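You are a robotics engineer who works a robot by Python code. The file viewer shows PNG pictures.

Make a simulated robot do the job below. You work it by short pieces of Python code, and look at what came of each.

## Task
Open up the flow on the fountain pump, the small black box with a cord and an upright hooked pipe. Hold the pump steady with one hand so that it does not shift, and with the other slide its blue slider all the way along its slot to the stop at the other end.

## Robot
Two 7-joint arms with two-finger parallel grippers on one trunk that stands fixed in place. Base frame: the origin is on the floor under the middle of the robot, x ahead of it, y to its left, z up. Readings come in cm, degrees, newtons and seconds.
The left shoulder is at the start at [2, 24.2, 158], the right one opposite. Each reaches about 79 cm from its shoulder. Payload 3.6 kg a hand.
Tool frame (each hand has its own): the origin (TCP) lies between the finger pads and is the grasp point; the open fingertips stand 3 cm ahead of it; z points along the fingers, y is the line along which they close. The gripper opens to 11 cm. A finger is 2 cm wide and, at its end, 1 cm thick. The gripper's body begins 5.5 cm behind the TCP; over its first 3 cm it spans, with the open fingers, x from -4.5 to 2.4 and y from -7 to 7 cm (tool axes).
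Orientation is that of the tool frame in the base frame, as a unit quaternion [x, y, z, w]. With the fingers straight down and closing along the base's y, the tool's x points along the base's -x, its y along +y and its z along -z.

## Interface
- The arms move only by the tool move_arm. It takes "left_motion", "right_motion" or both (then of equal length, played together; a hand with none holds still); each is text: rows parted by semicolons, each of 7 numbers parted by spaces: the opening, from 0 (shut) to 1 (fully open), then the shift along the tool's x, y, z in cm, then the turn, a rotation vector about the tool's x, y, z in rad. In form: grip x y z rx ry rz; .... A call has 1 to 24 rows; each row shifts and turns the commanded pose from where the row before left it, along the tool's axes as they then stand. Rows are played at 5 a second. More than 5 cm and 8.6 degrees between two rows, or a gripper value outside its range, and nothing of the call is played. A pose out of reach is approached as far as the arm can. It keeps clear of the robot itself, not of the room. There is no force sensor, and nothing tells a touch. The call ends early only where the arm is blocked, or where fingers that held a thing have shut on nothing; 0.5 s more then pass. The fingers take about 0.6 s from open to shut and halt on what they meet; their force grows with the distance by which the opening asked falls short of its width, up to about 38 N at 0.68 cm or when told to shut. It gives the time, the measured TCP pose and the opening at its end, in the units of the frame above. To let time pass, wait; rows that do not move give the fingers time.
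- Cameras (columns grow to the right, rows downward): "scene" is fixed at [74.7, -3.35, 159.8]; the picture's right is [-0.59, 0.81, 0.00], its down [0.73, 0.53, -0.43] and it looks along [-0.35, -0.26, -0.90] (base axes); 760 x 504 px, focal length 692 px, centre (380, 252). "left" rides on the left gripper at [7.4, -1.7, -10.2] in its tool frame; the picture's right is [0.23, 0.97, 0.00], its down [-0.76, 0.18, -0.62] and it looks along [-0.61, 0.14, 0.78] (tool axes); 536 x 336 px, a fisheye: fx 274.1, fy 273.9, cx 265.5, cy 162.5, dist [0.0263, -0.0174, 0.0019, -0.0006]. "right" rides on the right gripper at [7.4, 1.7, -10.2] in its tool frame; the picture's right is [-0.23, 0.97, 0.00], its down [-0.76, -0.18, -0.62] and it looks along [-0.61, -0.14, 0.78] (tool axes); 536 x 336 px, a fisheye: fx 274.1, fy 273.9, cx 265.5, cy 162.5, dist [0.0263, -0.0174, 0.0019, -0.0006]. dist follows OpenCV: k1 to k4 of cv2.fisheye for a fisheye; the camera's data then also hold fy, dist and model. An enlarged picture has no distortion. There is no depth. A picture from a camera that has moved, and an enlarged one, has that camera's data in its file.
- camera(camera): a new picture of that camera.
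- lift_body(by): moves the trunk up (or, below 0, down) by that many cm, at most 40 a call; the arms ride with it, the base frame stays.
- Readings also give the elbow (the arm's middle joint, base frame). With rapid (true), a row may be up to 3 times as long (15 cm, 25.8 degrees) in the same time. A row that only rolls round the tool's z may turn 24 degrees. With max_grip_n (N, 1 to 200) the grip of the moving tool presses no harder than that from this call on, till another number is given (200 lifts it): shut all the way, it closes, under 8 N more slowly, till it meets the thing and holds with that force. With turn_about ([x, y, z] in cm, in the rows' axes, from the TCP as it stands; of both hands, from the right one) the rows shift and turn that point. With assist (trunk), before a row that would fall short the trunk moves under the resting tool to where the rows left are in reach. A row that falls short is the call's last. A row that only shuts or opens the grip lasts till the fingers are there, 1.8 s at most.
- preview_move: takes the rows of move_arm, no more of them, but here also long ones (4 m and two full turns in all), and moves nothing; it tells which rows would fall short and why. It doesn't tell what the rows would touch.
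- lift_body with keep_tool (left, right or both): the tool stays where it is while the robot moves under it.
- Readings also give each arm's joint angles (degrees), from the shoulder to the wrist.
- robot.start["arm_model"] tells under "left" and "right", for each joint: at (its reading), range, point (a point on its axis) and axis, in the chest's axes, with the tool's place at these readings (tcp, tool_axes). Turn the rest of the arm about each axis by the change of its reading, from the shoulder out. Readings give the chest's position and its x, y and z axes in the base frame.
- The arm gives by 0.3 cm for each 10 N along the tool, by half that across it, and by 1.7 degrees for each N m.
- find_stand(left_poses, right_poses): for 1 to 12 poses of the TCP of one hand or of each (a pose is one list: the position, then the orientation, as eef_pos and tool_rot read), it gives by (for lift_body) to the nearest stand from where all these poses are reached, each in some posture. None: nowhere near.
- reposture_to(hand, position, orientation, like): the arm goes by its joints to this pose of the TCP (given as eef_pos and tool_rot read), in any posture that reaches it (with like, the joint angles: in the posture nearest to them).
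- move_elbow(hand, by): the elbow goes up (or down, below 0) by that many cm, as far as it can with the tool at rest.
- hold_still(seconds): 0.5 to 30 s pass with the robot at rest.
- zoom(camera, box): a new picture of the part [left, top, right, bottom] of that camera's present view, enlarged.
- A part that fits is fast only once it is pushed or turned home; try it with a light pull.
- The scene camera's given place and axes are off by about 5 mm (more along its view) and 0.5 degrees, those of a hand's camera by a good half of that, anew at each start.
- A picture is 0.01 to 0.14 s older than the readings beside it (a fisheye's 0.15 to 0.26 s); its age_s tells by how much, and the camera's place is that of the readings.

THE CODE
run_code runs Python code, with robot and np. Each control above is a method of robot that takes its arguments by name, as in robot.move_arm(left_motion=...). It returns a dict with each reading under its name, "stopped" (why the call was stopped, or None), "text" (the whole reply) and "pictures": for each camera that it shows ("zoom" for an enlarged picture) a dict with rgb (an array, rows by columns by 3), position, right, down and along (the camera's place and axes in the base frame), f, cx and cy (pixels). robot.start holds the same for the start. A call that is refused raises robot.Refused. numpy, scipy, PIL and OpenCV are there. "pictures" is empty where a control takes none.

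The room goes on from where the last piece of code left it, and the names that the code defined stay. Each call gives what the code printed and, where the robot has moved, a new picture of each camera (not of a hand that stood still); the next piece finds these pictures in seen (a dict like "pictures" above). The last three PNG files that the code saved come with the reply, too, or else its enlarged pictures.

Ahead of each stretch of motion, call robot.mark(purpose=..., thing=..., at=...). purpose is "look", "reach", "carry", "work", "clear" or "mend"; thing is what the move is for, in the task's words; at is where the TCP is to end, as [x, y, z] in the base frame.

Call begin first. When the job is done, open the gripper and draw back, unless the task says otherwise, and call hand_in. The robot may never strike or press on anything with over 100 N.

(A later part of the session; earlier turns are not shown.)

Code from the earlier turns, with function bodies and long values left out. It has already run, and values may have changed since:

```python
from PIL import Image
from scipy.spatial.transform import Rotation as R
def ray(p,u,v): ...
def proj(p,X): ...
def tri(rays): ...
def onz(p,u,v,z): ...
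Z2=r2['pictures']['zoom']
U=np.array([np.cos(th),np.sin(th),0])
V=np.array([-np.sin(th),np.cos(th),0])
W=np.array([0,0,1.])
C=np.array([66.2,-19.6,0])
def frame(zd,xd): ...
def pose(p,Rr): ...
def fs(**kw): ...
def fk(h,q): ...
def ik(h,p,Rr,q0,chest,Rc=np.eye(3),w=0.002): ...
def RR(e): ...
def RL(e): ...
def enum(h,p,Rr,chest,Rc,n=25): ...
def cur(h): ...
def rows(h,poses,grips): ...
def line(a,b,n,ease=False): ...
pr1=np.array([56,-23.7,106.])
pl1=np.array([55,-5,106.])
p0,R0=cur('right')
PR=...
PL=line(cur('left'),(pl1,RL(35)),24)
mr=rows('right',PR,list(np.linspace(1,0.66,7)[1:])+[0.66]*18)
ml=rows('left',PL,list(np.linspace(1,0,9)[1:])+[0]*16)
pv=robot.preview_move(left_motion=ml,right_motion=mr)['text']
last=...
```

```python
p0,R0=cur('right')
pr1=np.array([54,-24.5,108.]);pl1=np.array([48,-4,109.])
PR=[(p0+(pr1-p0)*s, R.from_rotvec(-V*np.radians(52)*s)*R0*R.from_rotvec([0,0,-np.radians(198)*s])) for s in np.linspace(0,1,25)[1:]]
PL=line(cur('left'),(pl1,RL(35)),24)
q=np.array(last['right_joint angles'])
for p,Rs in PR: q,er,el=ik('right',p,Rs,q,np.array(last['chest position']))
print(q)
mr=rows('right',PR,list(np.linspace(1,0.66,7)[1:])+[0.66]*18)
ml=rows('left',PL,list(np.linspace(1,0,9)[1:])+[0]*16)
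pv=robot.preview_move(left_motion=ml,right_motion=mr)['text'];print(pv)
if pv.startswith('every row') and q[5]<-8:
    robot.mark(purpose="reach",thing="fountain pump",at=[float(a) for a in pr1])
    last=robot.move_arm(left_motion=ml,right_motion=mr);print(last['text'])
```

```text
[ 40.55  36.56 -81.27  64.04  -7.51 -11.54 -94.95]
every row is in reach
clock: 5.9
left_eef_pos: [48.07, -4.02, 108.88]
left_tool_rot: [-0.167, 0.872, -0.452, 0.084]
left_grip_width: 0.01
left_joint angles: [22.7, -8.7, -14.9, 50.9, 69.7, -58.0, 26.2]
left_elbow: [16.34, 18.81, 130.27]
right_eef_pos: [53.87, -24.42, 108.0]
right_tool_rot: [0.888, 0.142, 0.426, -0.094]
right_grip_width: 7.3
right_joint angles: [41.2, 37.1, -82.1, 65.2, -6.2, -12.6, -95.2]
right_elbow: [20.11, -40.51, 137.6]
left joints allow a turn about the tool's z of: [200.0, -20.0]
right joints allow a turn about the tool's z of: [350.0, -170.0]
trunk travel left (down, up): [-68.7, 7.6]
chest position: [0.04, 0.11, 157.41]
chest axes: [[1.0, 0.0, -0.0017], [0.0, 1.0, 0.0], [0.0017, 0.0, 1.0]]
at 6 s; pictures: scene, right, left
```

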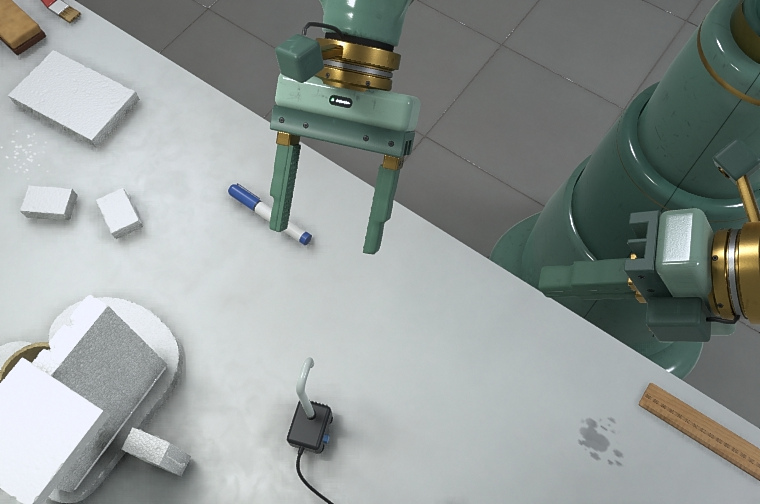

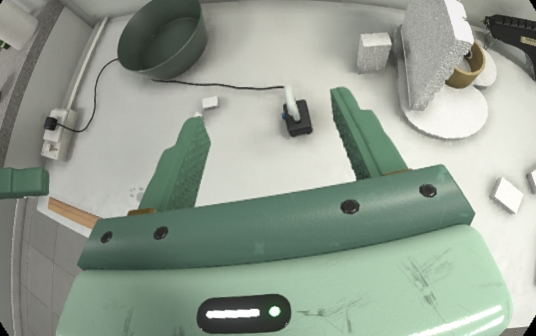

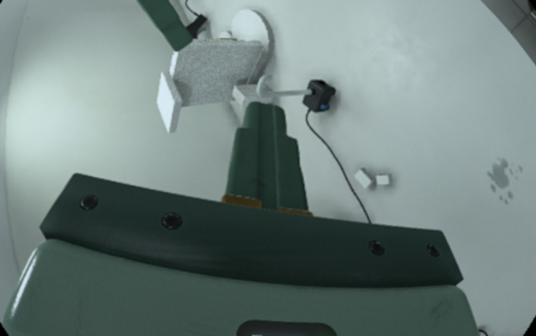

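```python
A_l=robot.zoom(camera="left", box=[290,68,346,124])['pictures']['zoom']
A_l2=robot.zoom(camera="left", box=[245,45,345,145])['pictures']['zoom']
A_r=robot.zoom(camera="right", box=[266,80,328,142])['pictures']['zoom']
def enh(p,name,g=0.6,s=2,lo=0,hi=255):
    e=(np.clip((p['rgb'].astype(float)-lo)/(hi-lo),0,1)**g*255).astype(np.uint8)
    im=Image.fromarray(e);im.resize((im.width*s,im.height*s),Image.LANCZOS).save(name)
enh(A_l,'a.png',hi=160);enh(A_l2,'b.png',g=1);enh(A_r,'c.png')
```

```text
at 6 s; pictures: a.png, b.png, c.png
```

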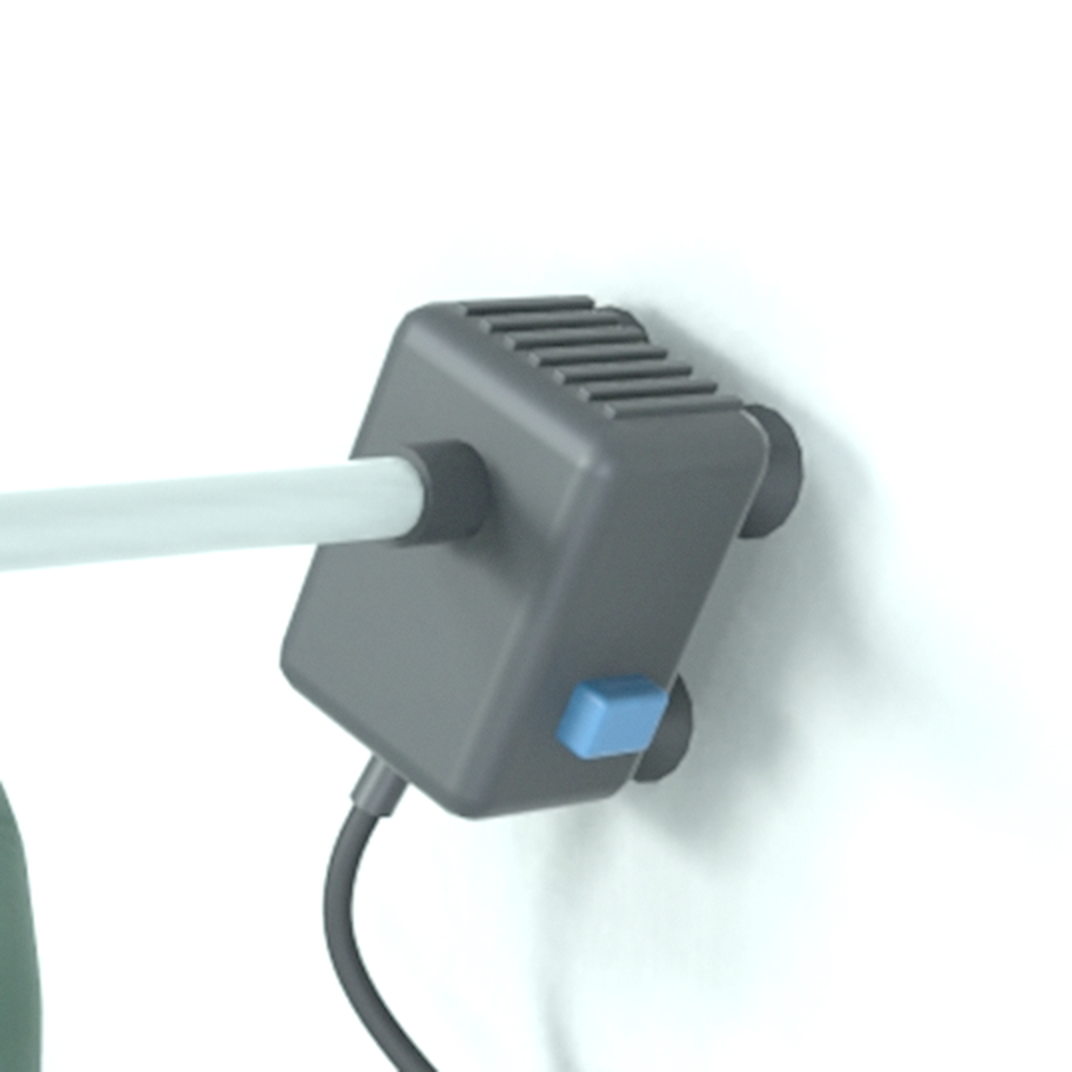

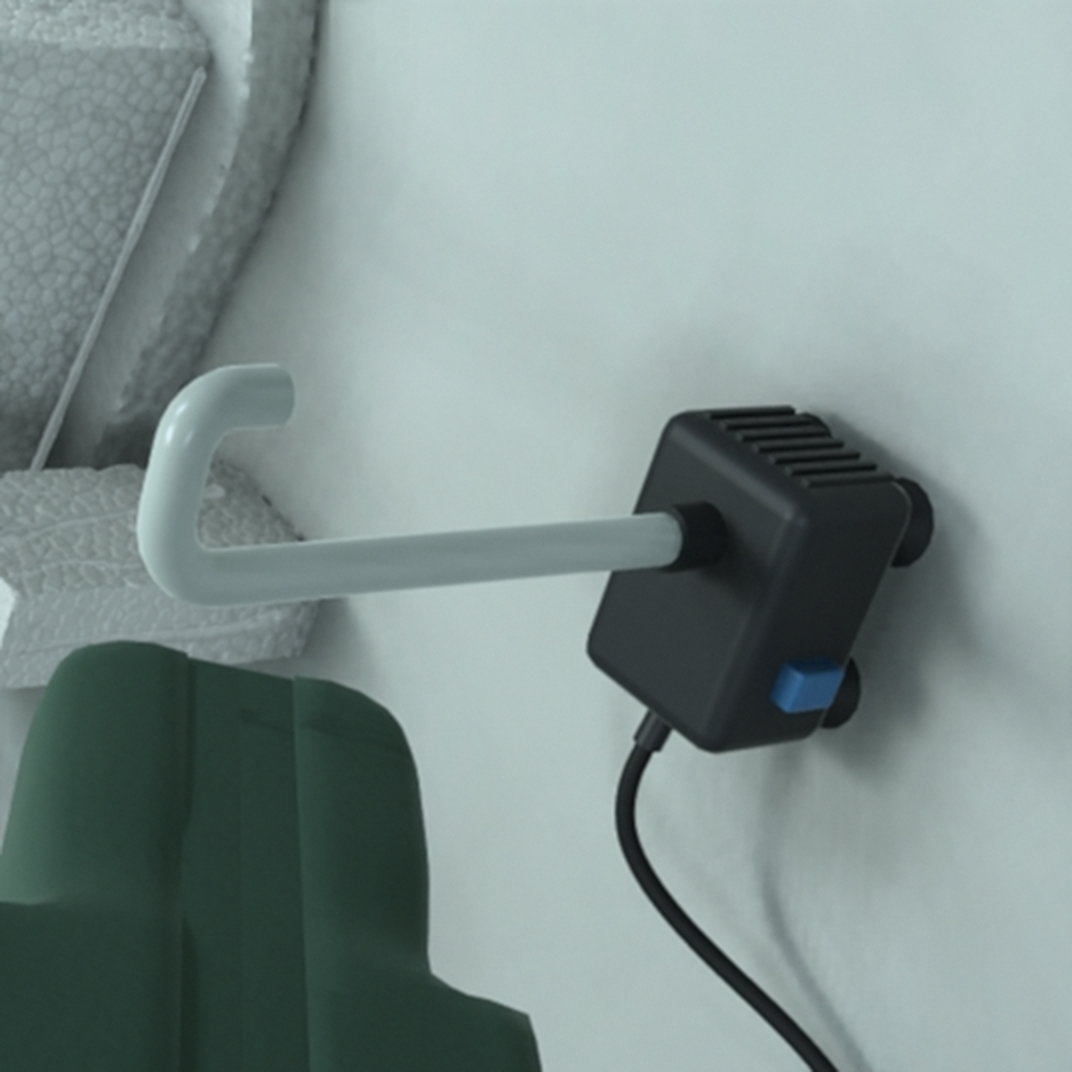

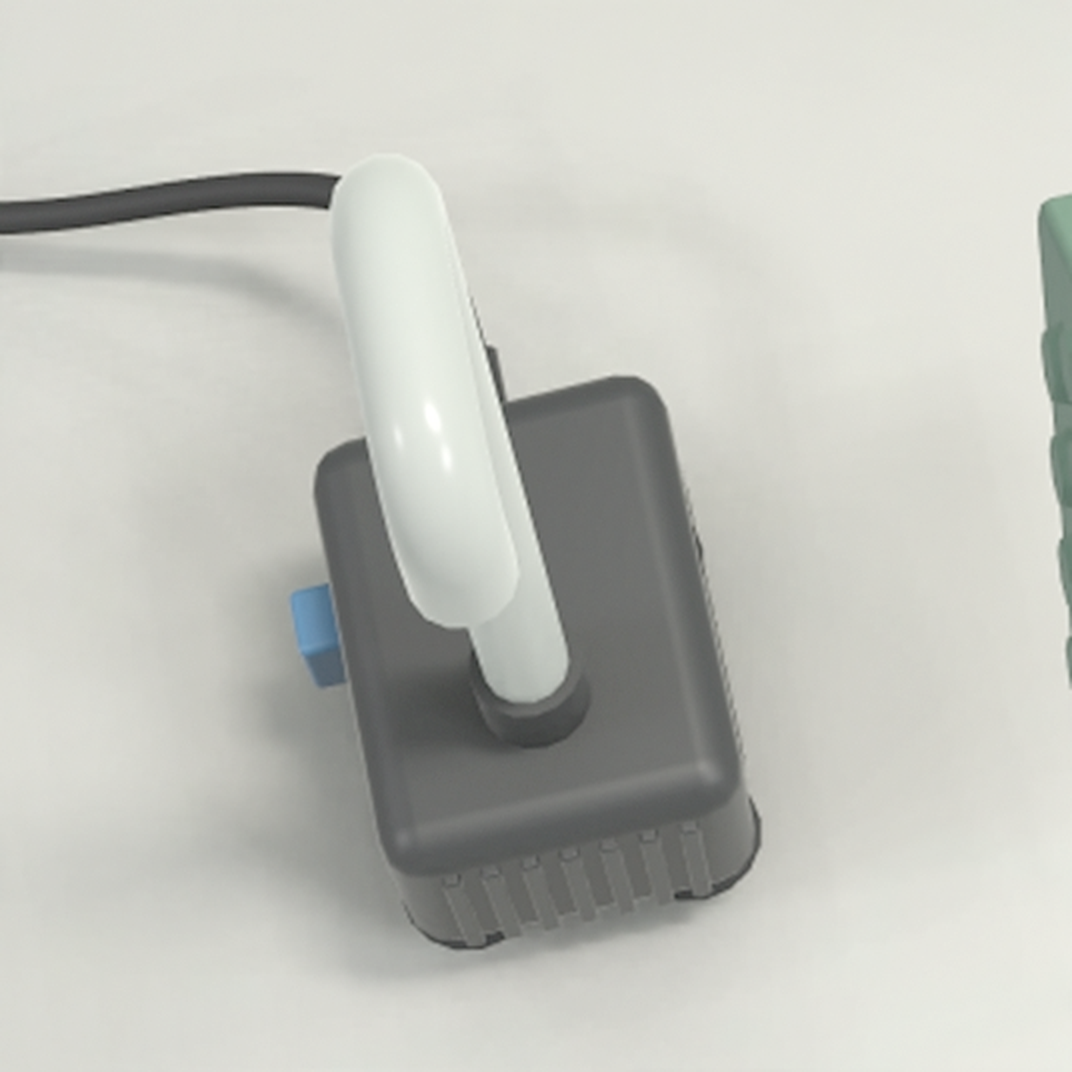

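```python
def uvz(X): d=np.array(X)-C;return np.array([d@U,d@V,X[2]])
def h2(p,u,v): return ray(p,u/2,v/2)
F={'rib+':((610,410),(453,880),(491,77)),'rib-':((461,309),(689,827),None),'rib3':((511,342),(610,845),(380,47)),
'sl_top-':((603,702),(304,656),(506,314)),'sl_top+':((580,755),(291,594),(491,365)),'sl_bot-':((668,697),(317,686),(513,331)),
'collar top':((408,493),(528,675),(365,140)),'ribbot+':((740,402),(477,944),None)}
for k,(a,b,c) in F.items():
    X,e=tri([h2(A_l,*a),h2(A_r,*b)]);s=f"{k} LR {uvz(X)} {e}"
    if c:
        X,e=tri([h2(A_l,*a),h2(A_r,*b),ray(Z2,*c)]);s+=f" all {uvz(X)} {e}"
    print(s)
X,e=tri([h2(A_l2,280,393),h2(A_r,465,580)]);print('hook tip',uvz(X),e)
X,e=tri([h2(A_l2,172,540),h2(A_r,385,235)]);print('hook top',uvz(X),e)
```

```text
rib+ LR [-2.67  0.35 79.2 ] [0.11, 0.11] all [-2.78  0.71 79.44] [0.19, 0.38, 0.5]
rib- LR [-2.75 -2.2  79.27] [0.09, 0.09]
rib3 LR [-2.72 -1.35 79.22] [0.09, 0.09] all [-2.81 -1.01 79.43] [0.18, 0.36, 0.47]
sl_top- LR [ 0.51  1.46 78.7 ] [0.06, 0.06] all [ 0.42  1.82 78.9 ] [0.2, 0.38, 0.54]
sl_top+ LR [ 1.25  1.45 78.73] [0.07, 0.07] all [ 1.17  1.81 78.89] [0.23, 0.37, 0.54]
sl_bot- LR [ 0.58  1.48 77.53] [0.09, 0.09] all [ 0.46  1.85 77.77] [0.2, 0.4, 0.54]
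collar top LR [-1.11 -0.95 80.56] [0.07, 0.07] all [-1.19 -0.62 80.72] [0.18, 0.34, 0.47]
ribbot+ LR [-2.68  0.38 76.92] [0.09, 0.09]
hook tip [-4.12 -0.91 90.43] [0.08, 0.08]
hook top [-1.78 -0.96 91.8 ] [0.09, 0.09]
at 6 s; pictures: none, as the robot has not moved
```

```python
robot.mark(purpose="reach",thing="fountain pump",at=[53.9,-24.4,91])
last=robot.lift_body(by=-17);print(last['text'])
if last['stopped'] is None:
    last=robot.lift_body(by=-24,keep_tool="both");print(last['text'])
```

```text
clock: 8.6
left_eef_pos: [47.82, -4.06, 91.98]
left_tool_rot: [-0.166, 0.87, -0.455, 0.087]
left_grip_width: 0.01
left_joint angles: [22.4, -6.5, -19.0, 54.1, 71.5, -56.4, 28.1]
left_elbow: [16.44, 19.88, 112.59]
right_eef_pos: [53.89, -24.53, 91.2]
right_tool_rot: [0.888, 0.141, 0.427, -0.095]
right_grip_width: 7.3
right_joint angles: [44.8, 38.6, -87.7, 67.6, -15.0, -14.6, -81.4]
right_elbow: [21.07, -41.22, 121.54]
trunk travel left (down, up): [-51.7, 24.6]
chest position: [0.82, -0.01, 140.34]
chest axes: [[0.9997, 0.0, -0.0226], [0.0, 1.0, 0.0], [0.0226, 0.0, 0.9997]]
clock: 12.8
left_eef_pos: [48.03, -4.05, 92.07]
left_tool_rot: [-0.166, 0.871, -0.454, 0.087]
left_grip_width: 0.01
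left_joint angles: [28.0, -2.8, -23.8, 110.5, 69.5, -98.8, 88.9]
left_elbow: [20.78, 21.64, 87.28]
right_eef_pos: [53.91, -24.53, 91.16]
right_tool_rot: [0.888, 0.139, 0.429, -0.096]
right_grip_width: 7.3
right_joint angles: [91.5, 65.5, -107.1, 120.2, 33.3, -42.6, -95.5]
right_elbow: [23.24, -51.72, 113.17]
trunk travel left (down, up): [-27.7, 48.6]
chest position: [6.06, -0.09, 116.56]
chest axes: [[0.9856, 0.0, -0.1691], [0.0, 1.0, 0.0002], [0.1692, -0.0002, 0.9856]]
at 13 s; pictures: scene, right, left
```

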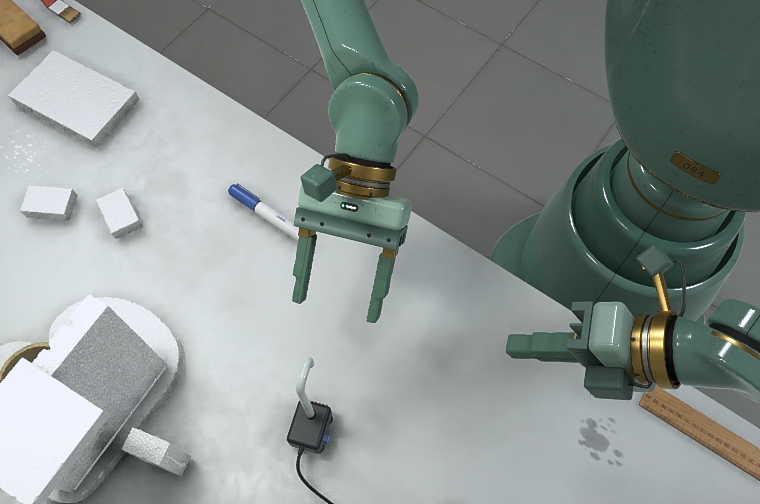

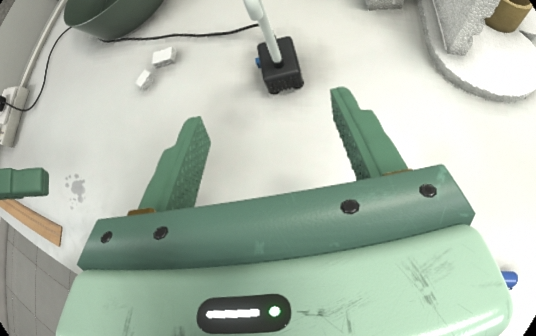

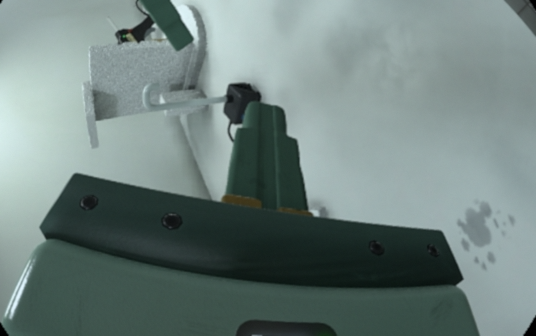

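```python
B_r=robot.zoom(camera="right", box=[240,25,320,105])['pictures']['zoom']
B_l=robot.zoom(camera="left", box=[210,72,274,136])['pictures']['zoom']
enh(B_l,'a.png',hi=160);enh(B_r,'c.png')
robot.mark(purpose="reach",thing="fountain pump",at=[53.9,-24.4,91])
last=robot.move_elbow(hand="left",by=13);print(last['text'])
if last['stopped'] is None and last['left_elbow'][2]>95:
    last=robot.lift_body(by=-13,keep_tool="both");print(last['text'])
```

```text
clock: 14.4
left_eef_pos: [47.91, -4.01, 91.98]
left_tool_rot: [-0.167, 0.87, -0.455, 0.087]
left_grip_width: 0.01
left_joint angles: [63.3, 29.7, -72.0, 110.3, 67.4, -50.7, 110.4]
left_elbow: [31.38, 37.21, 99.75]
right_eef_pos: [53.79, -24.61, 91.08]
right_tool_rot: [0.888, 0.139, 0.429, -0.096]
right_grip_width: 7.3
right_joint angles: [91.3, 65.3, -107.1, 120.0, 33.0, -42.5, -95.4]
right_elbow: [23.24, -51.72, 113.17]
trunk travel left (down, up): [-27.7, 48.6]
chest position: [6.09, -0.01, 116.47]
chest axes: [[0.9857, 0.0001, -0.1684], [-0.0001, 1.0, 0.0001], [0.1684, -0.0001, 0.9857]]
clock: 17.1
left_eef_pos: [47.91, -4.04, 91.99]
left_tool_rot: [-0.166, 0.87, -0.455, 0.087]
left_grip_width: 0.01
left_joint angles: [84.7, 29.9, -65.2, 127.1, 78.8, -71.1, 133.8]
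left_elbow: [39.49, 37.78, 92.6]
right_eef_pos: [53.77, -24.6, 91.13]
right_tool_rot: [0.888, 0.139, 0.429, -0.096]
right_grip_width: 7.3
right_joint angles: [117.3, 76.3, -99.9, 137.5, 65.9, -59.2, -105.2]
right_elbow: [23.44, -53.83, 103.91]
trunk travel left (down, up): [-14.7, 61.6]
chest position: [11.34, -0.1, 103.5]
chest axes: [[0.9488, 0.0, -0.3158], [0.0, 1.0, 0.0001], [0.3158, -0.0001, 0.9488]]
at 17 s; pictures: scene, a.png, c.png
```

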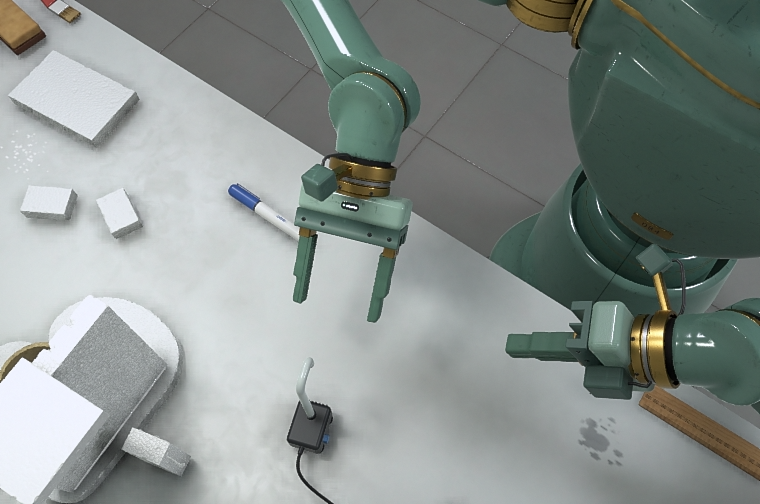

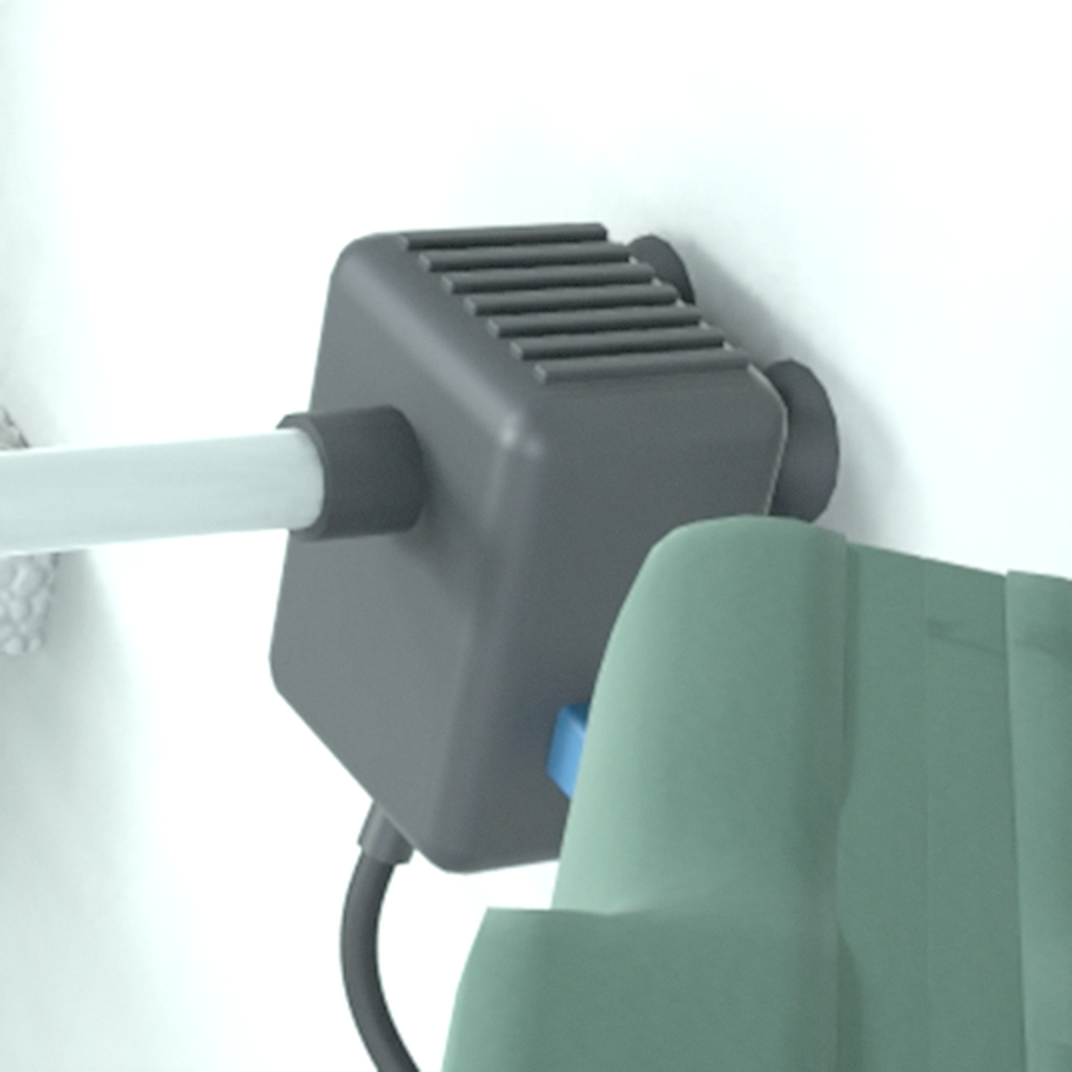

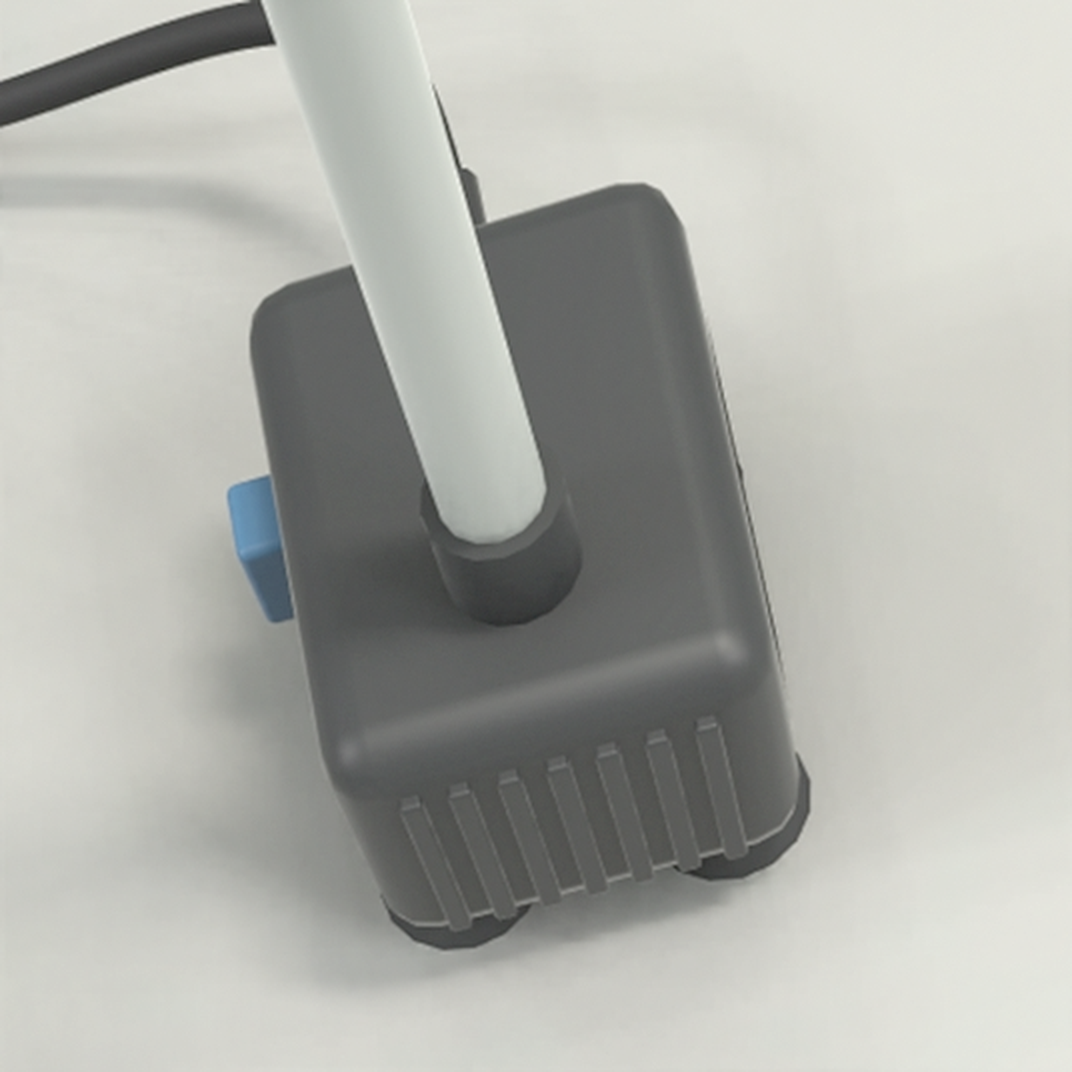

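```python
for k,(a,b) in {'rib+':((540,368),(412,809)),'rib-':((402,235),(707,728)),'ribbot+':((743,352),(461,930)),'ribbot-':((601,224),(737,857))}.items():
    X,e=tri([h2(B_l,*a),h2(B_r,*b)]);print(k,uvz(X),e)
C0=C.copy();C=C0-0.1*U-0.92*V
def P(u,v,z): return C+u*U+v*V+z*W
def tip(u,v,z,Rr): return (P(u,v,z)-3*Rr.as_matrix()[:,2],Rr)
RLy=R.from_rotvec(W*np.radians(4))*RL(35)
print('left z axis uv',RLy.as_matrix()[:,2]@U,RLy.as_matrix()[:,2]@V)
preR=tip(-4.2,0,79.7,RR(24));preL=tip(3.0,5.2,79.6,RLy)
finR=tip(-1.7,0,78.6,RR(24));inL=tip(2.9,2.45,77.6,RLy);endL=tip(0.1,2.45,77.6,RLy)
print(robot.preview_move(left_motion=rows('left',[preL,preL,inL,endL],0),right_motion=rows('right',[preR,finR,finR,finR],[.6,.6,.345,.345]))['text'])
ch=np.array(last['chest position']);Rc=np.array(last['chest axes']).T
for h,PP in (('right',line(cur('right'),preR,6)+[finR]),('left',line(cur('left'),preL,6)+[inL,endL])):
    q=np.array(last[h+'_joint angles'])
    for p,Rs in PP:
        q,er,el=ik(h,p,Rs,q,ch,Rc);print(h,uvz(p),q.round(0),round(er,2),el,'cam',uvz(p+Rs.apply([7.4,1.7 if h=='right' else -1.7,-10.2])))
```

```text
rib+ [-2.73  0.33 79.2 ] [0.01, 0.01]
rib- [-2.82 -2.22 79.26] [0.0, 0.0]
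ribbot+ [-2.74  0.35 76.95] [0.01, 0.01]
ribbot- [-2.83 -2.22 77.01] [0.01, 0.01]
left z axis uv 0.05714115806989164 -0.8171566310795418
every row is in reach
right [-12.24   0.73  89.43] [ 113.   75. -101.  136.   56.  -55. -103.] 0.0 [ 24.   -53.67 103.26] cam [-16.3   -1.35 101.3 ]
right [-11.18   0.58  87.73] [ 109.   74. -101.  134.   47.  -52. -100.] 0.0 [ 24.72 -53.39 102.43] cam [-15.7   -1.41  99.44]
right [-10.12   0.44  86.03] [ 104.   72. -101.  132.   37.  -49.  -96.] 0.0 [ 25.47 -53.06 101.48] cam [-15.1   -1.48  97.57]
right [-9.06  0.29 84.32] [ 100.   70. -101.  129.   28.  -46.  -92.] 0.0 [ 26.22 -52.65 100.38] cam [-14.49  -1.55  95.67]
right [-8.    0.15 82.62] [ 95.  68. -99. 126.  18. -44. -88.] 0.0 [ 26.93 -52.17  99.13] cam [-13.87  -1.62  93.76]
right [-6.94  0.   80.92] [ 90.  66. -98. 122.   9. -42. -84.] 0.0 [ 27.59 -51.61  97.73] cam [-13.25  -1.7   91.83]
right [-4.44  0.   79.82] [ 90.  62. -98. 116.   9. -41. -84.] 0.0 [ 29.57 -50.3   96.94] cam [-10.75  -1.7   90.73]
left [-8.81 19.73 90.21] [ 83.  27. -66. 120.  77. -68. 128.] 0.0 [39.93 35.87 91.56] cam [-16.29  27.05  97.43]
left [-6.48 17.31 88.43] [ 82.  24. -67. 111.  76. -65. 122.] 0.0 [40.28 34.13 90.74] cam [-14.05  24.54  95.66]
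left [-4.16 14.9  86.66] [ 81.  20. -67. 103.  75. -61. 116.] 0.0 [40.66 32.17 90.14] cam [-11.81  22.03  93.88]
left [-1.83 12.48 84.88] [ 81.  16. -67.  93.  76. -58. 109.] 0.0 [41.04 29.95 89.75] cam [-9.56 19.52 92.11]
left [ 0.5  10.07 83.1 ] [ 81.  11. -67.  82.  77. -54. 102.] 0.0 [41.38 27.38 89.59] cam [-7.32 17.01 90.34]
left [ 2.83  7.65 81.32] [ 81.   5. -66.  70.  80. -51.  92.] 0.0 [41.61 24.31 89.68] cam [-5.07 14.5  88.56]
left [ 2.73  4.9  79.32] [ 81.  -1. -67.  60.  80. -48.  86.] 0.0 [41.38 20.9  89.58] cam [-5.17 11.75 86.56]
left [-0.07  4.9  79.32] [ 79.   0. -68.  67.  74. -49.  95.] 0.0 [41.   21.57 88.65] cam [-7.97 11.75 86.56]
at 17 s; pictures: scene
```

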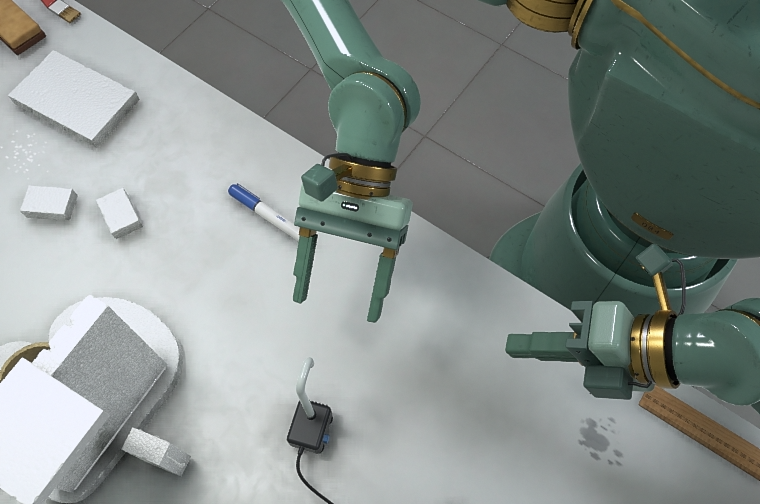

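```python
a=onz(Z2,491,76,79.3);b=onz(Z2,381,45,79.3);print('scene heading',np.degrees(np.arctan2(*(a-b)[1::-1]))-90)
def sethead(d):
    global U,V
    t=np.radians(d);U=np.array([np.cos(t),np.sin(t),0]);V=np.array([-np.sin(t),np.cos(t),0])
sethead(20.3)
RLy=R.from_rotvec(W*np.radians(4))*RL(35)
preR=tip(-4.2,-0.05,79.7,RR(24));preL=tip(3.0,5.2,79.6,RLy)
robot.mark(purpose="reach",thing="fountain pump",at=[float(a) for a in preR[0]])
last=robot.move_arm(left_motion=rows('left',line(cur('left'),preL,12,True),0),right_motion=rows('right',line(cur('right'),preR,12,True),0.56));print(last['text'])
C_l=robot.zoom(camera="left", box=[160,10,310,160])['pictures']['zoom']
C_r=robot.zoom(camera="right", box=[190,30,340,180])['pictures']['zoom']
C_s=robot.zoom(camera="scene", box=[255,365,405,465])['pictures']['zoom']
enh(C_l,'a.png',hi=200);enh(C_r,'b.png');enh(C_s,'c.png',g=0.8,s=1)
```

```text
scene heading 20.669286292881196
clock: 20.6
left_eef_pos: [66.55, -12.4, 81.27]
left_tool_rot: [-0.186, 0.868, -0.45, 0.097]
left_grip_width: 0.01
left_joint angles: [81.5, 4.6, -65.8, 68.3, 82.5, -51.8, 88.9]
left_elbow: [41.57, 23.93, 89.87]
right_eef_pos: [59.96, -22.73, 80.81]
right_tool_rot: [0.826, 0.149, 0.536, -0.095]
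right_grip_width: 6.21
right_joint angles: [90.0, 65.6, -97.8, 122.8, 10.0, -45.0, -82.8]
right_elbow: [27.83, -51.49, 97.97]
left joints allow a turn about the tool's z of: [260.0, -80.0]
right joints allow a turn about the tool's z of: [360.0, -130.0]
trunk travel left (down, up): [-14.7, 61.6]
chest position: [11.35, -0.11, 103.5]
chest axes: [[0.9488, 0.0001, -0.3159], [0.0, 1.0, 0.0002], [0.3159, -0.0002, 0.9488]]
at 21 s; pictures: scene, right, left, a.png, b.png, c.png
```

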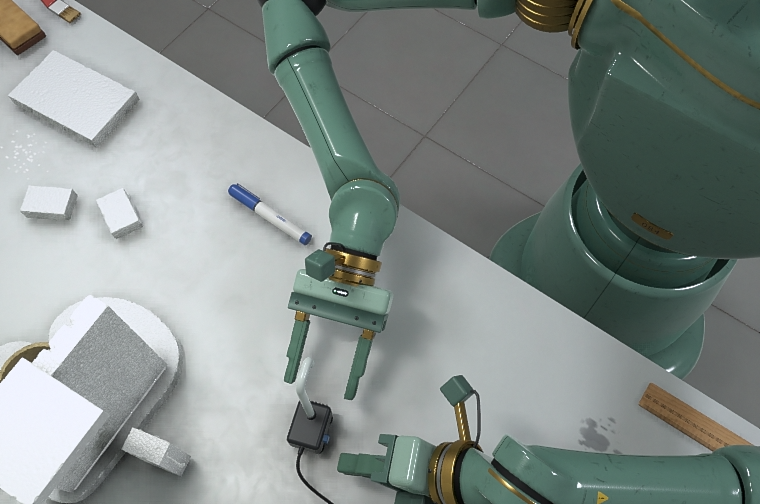

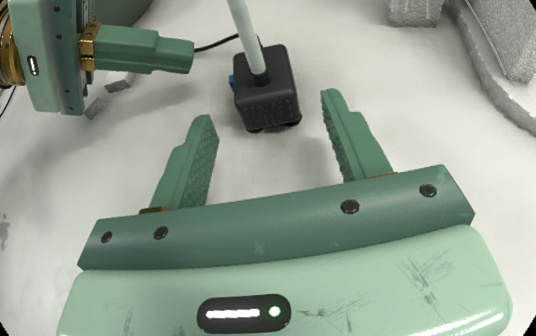

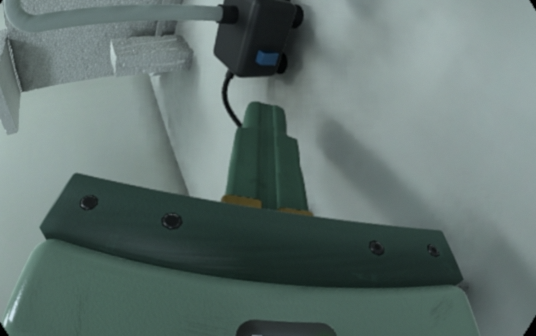

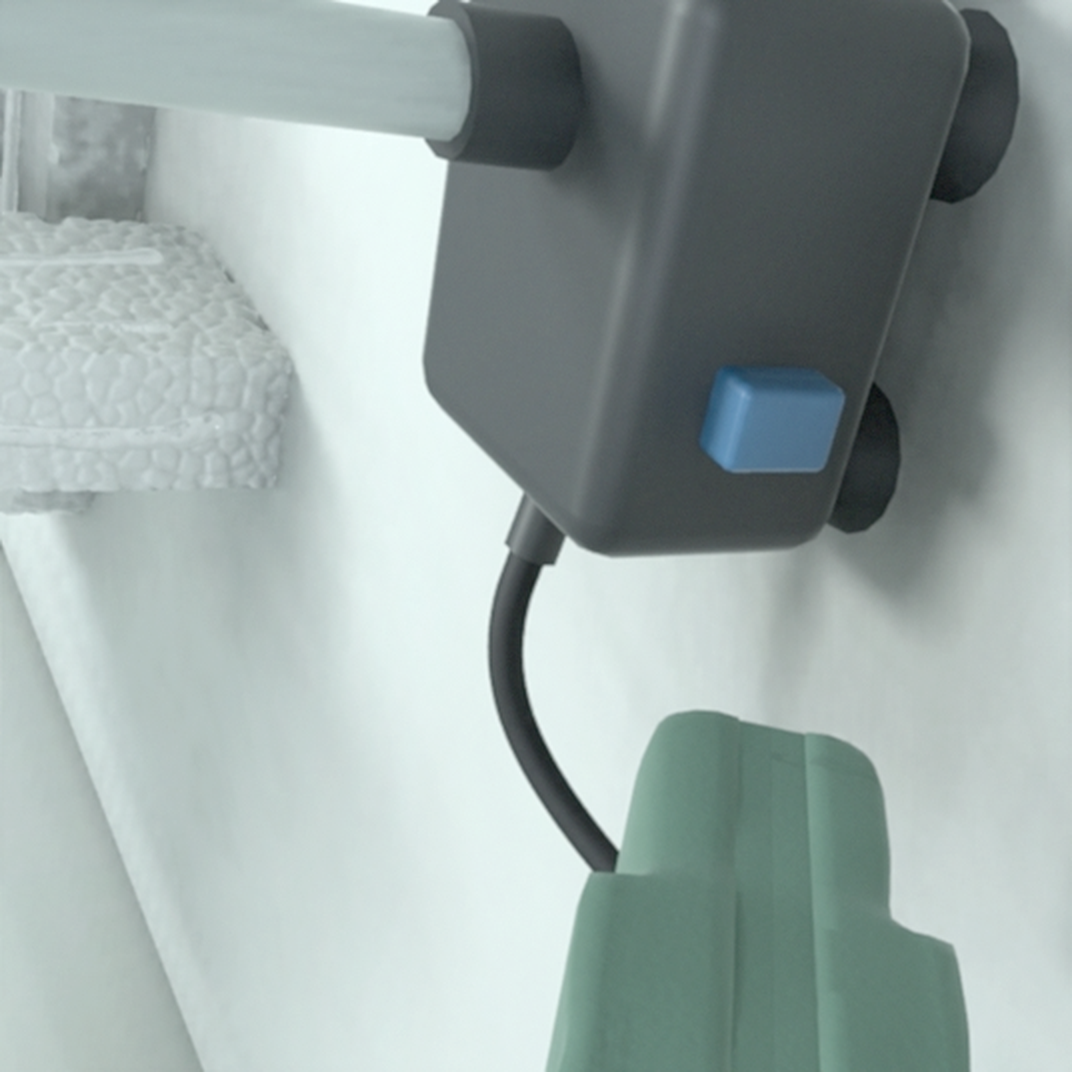

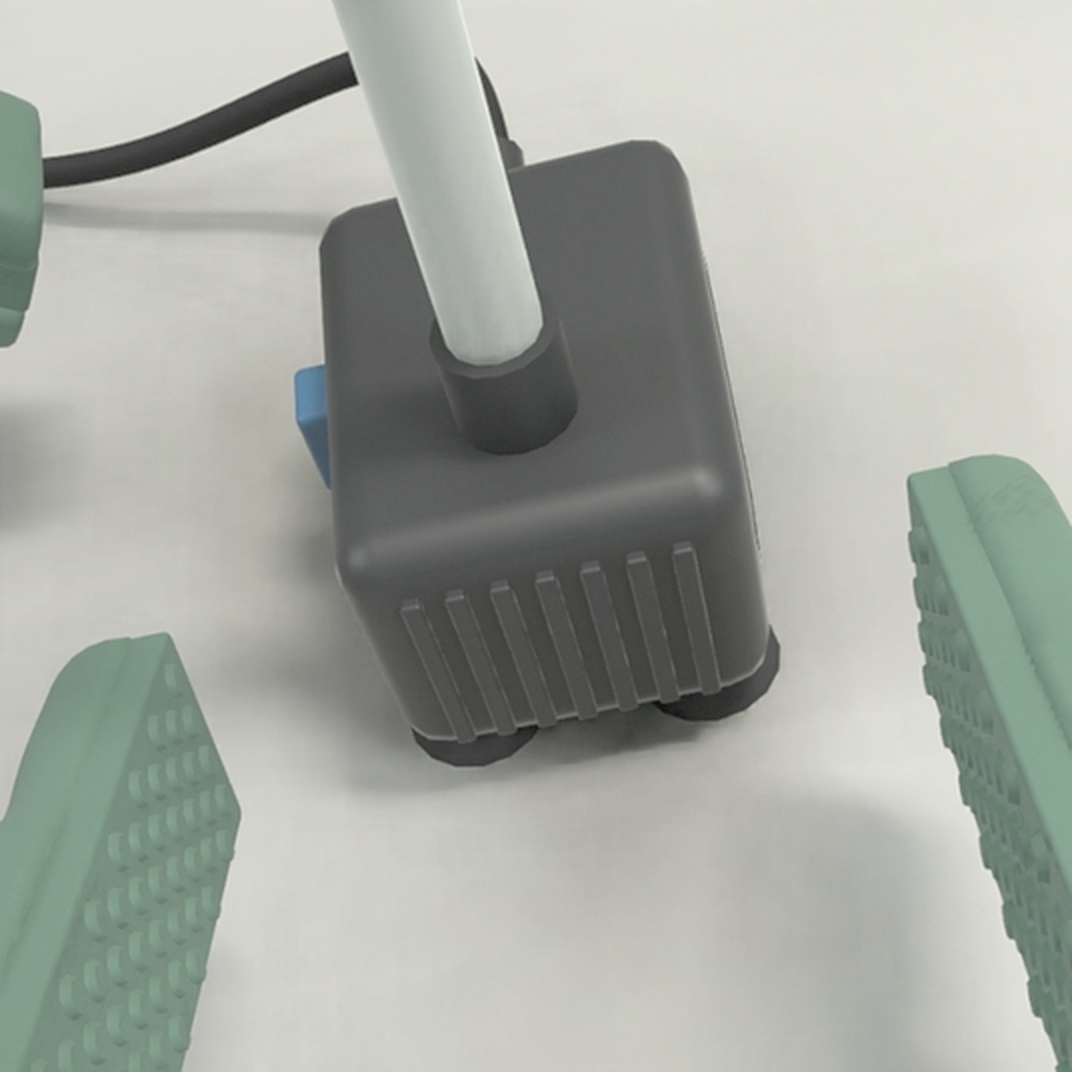

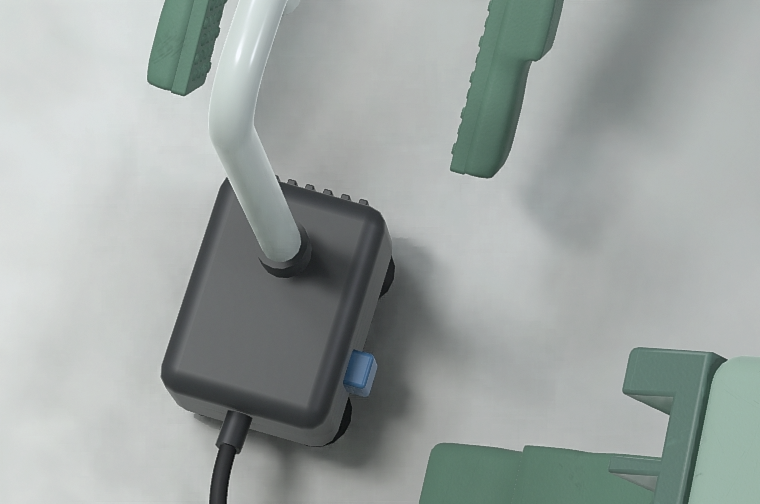

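```python
def tp(h,x,y,z): p,Rr=cur(h);return p+Rr.apply([x,y,z])
w=last['right_grip_width']/2
print('R y axis . V',cur('right')[1].as_matrix()[:,1]@V,cur('right')[1].as_matrix()[:,1]@U)
for s,uv,uvs in ((-1,(168,632),(450,171)),(1,(908,476),(185,96))):
    X=tp('right',1,s*w,3);print('R tip',uvz(X),proj(C_r,X)*2,uv,'by right',uvz(onz(C_r,uv[0]/2,uv[1]/2,X[2])),'by scene',uvz(onz(C_s,*uvs,X[2])))
print(proj(C_r,tp('right',-1,-w,3))*2,(241,815))
X=tp('left',1,0,3);print('L tip',uvz(X),proj(C_l,X)*2,(772,728))
X=tp('left',1,-0.85,2.9);print('L corner',uvz(X),proj(C_s,X),'by scene',uvz(onz(C_s,432,442,X[2])))
for k,uv,zz in (('rib+',(364,199),79.25),('rib3',(293,179),79.25),('sl-',(374,355),78.7),('sl+',(363,390),78.7),('slroot-',(353,350),78.7),('slroot+',(343,384),78.7),('end',(270,419),79.35),('front',(335,201),79.5),('side-',(192,270),79.45),('side+',(362,300),79.35)):
    print('scene',k,uvz(onz(C_s,*uv,zz)))
print('rib+',(lambda t:(uvz(t[0]),t[1]))(tri([h2(C_r,412,610),h2(B_r,412,809),h2(B_l,540,368),h2(A_l,610,408)])),uvz(onz(C_r,206,305,79.23)))
print('rib-',(lambda t:(uvz(t[0]),t[1]))(tri([h2(C_r,683,551),h2(B_r,707,728),h2(B_l,402,235),h2(A_l,461,307)])),uvz(onz(C_r,341.5,275.5,79.23)))
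print('sl top-',(lambda t:(uvz(t[0]),t[1]))(tri([h2(C_r,298,421),h2(C_l,749,389),h2(B_r,240,556)])))
print('sl top+',(lambda t:(uvz(t[0]),t[1]))(tri([h2(C_r,295,372),h2(C_l,727,472),h2(B_r,227,487)])))
print('sl bot-',(lambda t:(uvz(t[0]),t[1]))(tri([h2(C_l,847,392),h2(B_r,271,623)])))
```

```text
R y axis . V -0.999995777126862 0.0008277531195773147
R tip [-3.72  3.26 80.49] [142.31 654.88] (168, 632) by right [-3.53  3.03 80.49] by scene [-3.7   3.89 80.49]
R tip [-3.71 -2.95 80.51] [881.82 499.02] (908, 476) by right [-3.54 -3.19 80.51] by scene [-3.67 -2.51 80.51]
[221.51 844.8 ] (241, 815)
L tip [ 2.08  5.04 79.54] [779.92 707.9 ] (772, 728)
L corner [ 2.1   4.63 80.29] [404.53 431.57] by scene [ 2.15  5.29 80.29]
scene rib+ [-2.8   2.03 79.25]
scene rib3 [-2.79  0.3  79.25]
scene sl- [ 0.43  3.27 78.7 ]
scene sl+ [ 1.25  3.27 78.7 ]
scene slroot- [ 0.46  2.78 78.7 ]
scene slroot+ [ 1.25  2.79 78.7 ]
scene end [ 2.53  1.54 79.35]
scene front [-2.52  1.43 79.5 ]
scene side- [-0.12 -1.23 79.45]
scene side+ [-0.56  2.71 79.35]
rib+ (array([-2.7,  1.2, 79.2]), [0.05, 0.04, 0.04, 0.03]) [-2.79  1.2  79.23]
rib- (array([-2.72, -1.34, 79.26]), [0.06, 0.04, 0.02, 0.01]) [-2.75 -1.31 79.23]
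sl top- (array([ 0.51,  2.39, 78.61]), [0.03, 0.04, 0.06])
sl top+ (array([ 1.27,  2.4 , 78.59]), [0.05, 0.01, 0.05])
sl bot- (array([ 0.54,  2.38, 77.46]), [0.07, 0.07])
at 21 s; pictures: none, as the robot has not moved
```

```python
finR=tip(-1.65,0.2,78.42,RR(24))
robot.mark(purpose="reach",thing="fountain pump",at=[float(a) for a in finR[0]])
last=robot.move_arm(right_motion=rows('right',line(cur('right'),finR,5,True),[0.52,0.48,0.45,0.45,0.45]));print(last['text'])
print(uvz(tp('right',0,0,3)),uvz(tp('left',0,0,3)))
D_l=robot.zoom(camera="left", box=[190,0,320,130])['pictures']['zoom']
D_r=robot.zoom(camera="right", box=[190,45,350,205])['pictures']['zoom']
D_s=robot.zoom(camera="scene", box=[260,385,386,469])['pictures']['zoom']
enh(D_l,'a.png',hi=200,s=1);enh(D_r,'b.png');enh(D_s,'c.png',g=0.8,s=2)
```

```text
clock: 22.1
left_eef_pos: [66.55, -12.4, 81.27]
left_tool_rot: [-0.186, 0.868, -0.45, 0.097]
left_grip_width: 0.01
left_joint angles: [81.5, 4.6, -65.8, 68.3, 82.5, -51.8, 89.0]
left_elbow: [41.57, 23.93, 89.87]
right_eef_pos: [62.41, -22.0, 79.78]
right_tool_rot: [0.825, 0.149, 0.536, -0.095]
right_grip_width: 4.91
right_joint angles: [89.4, 61.2, -97.4, 117.1, 9.5, -43.4, -82.8]
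right_elbow: [29.53, -50.28, 96.49]
right joints allow a turn about the tool's z of: [360.0, -130.0]
trunk travel left (down, up): [-14.7, 61.6]
chest position: [11.35, -0.11, 103.5]
chest axes: [[0.9488, 0.0, -0.3159], [0.0, 1.0, 0.0001], [0.3159, -0.0001, 0.9488]]
[-1.57 -0.01 78.56] [ 3.07  5.11 79.54]
at 22 s; pictures: scene, right, a.png, b.png, c.png
```

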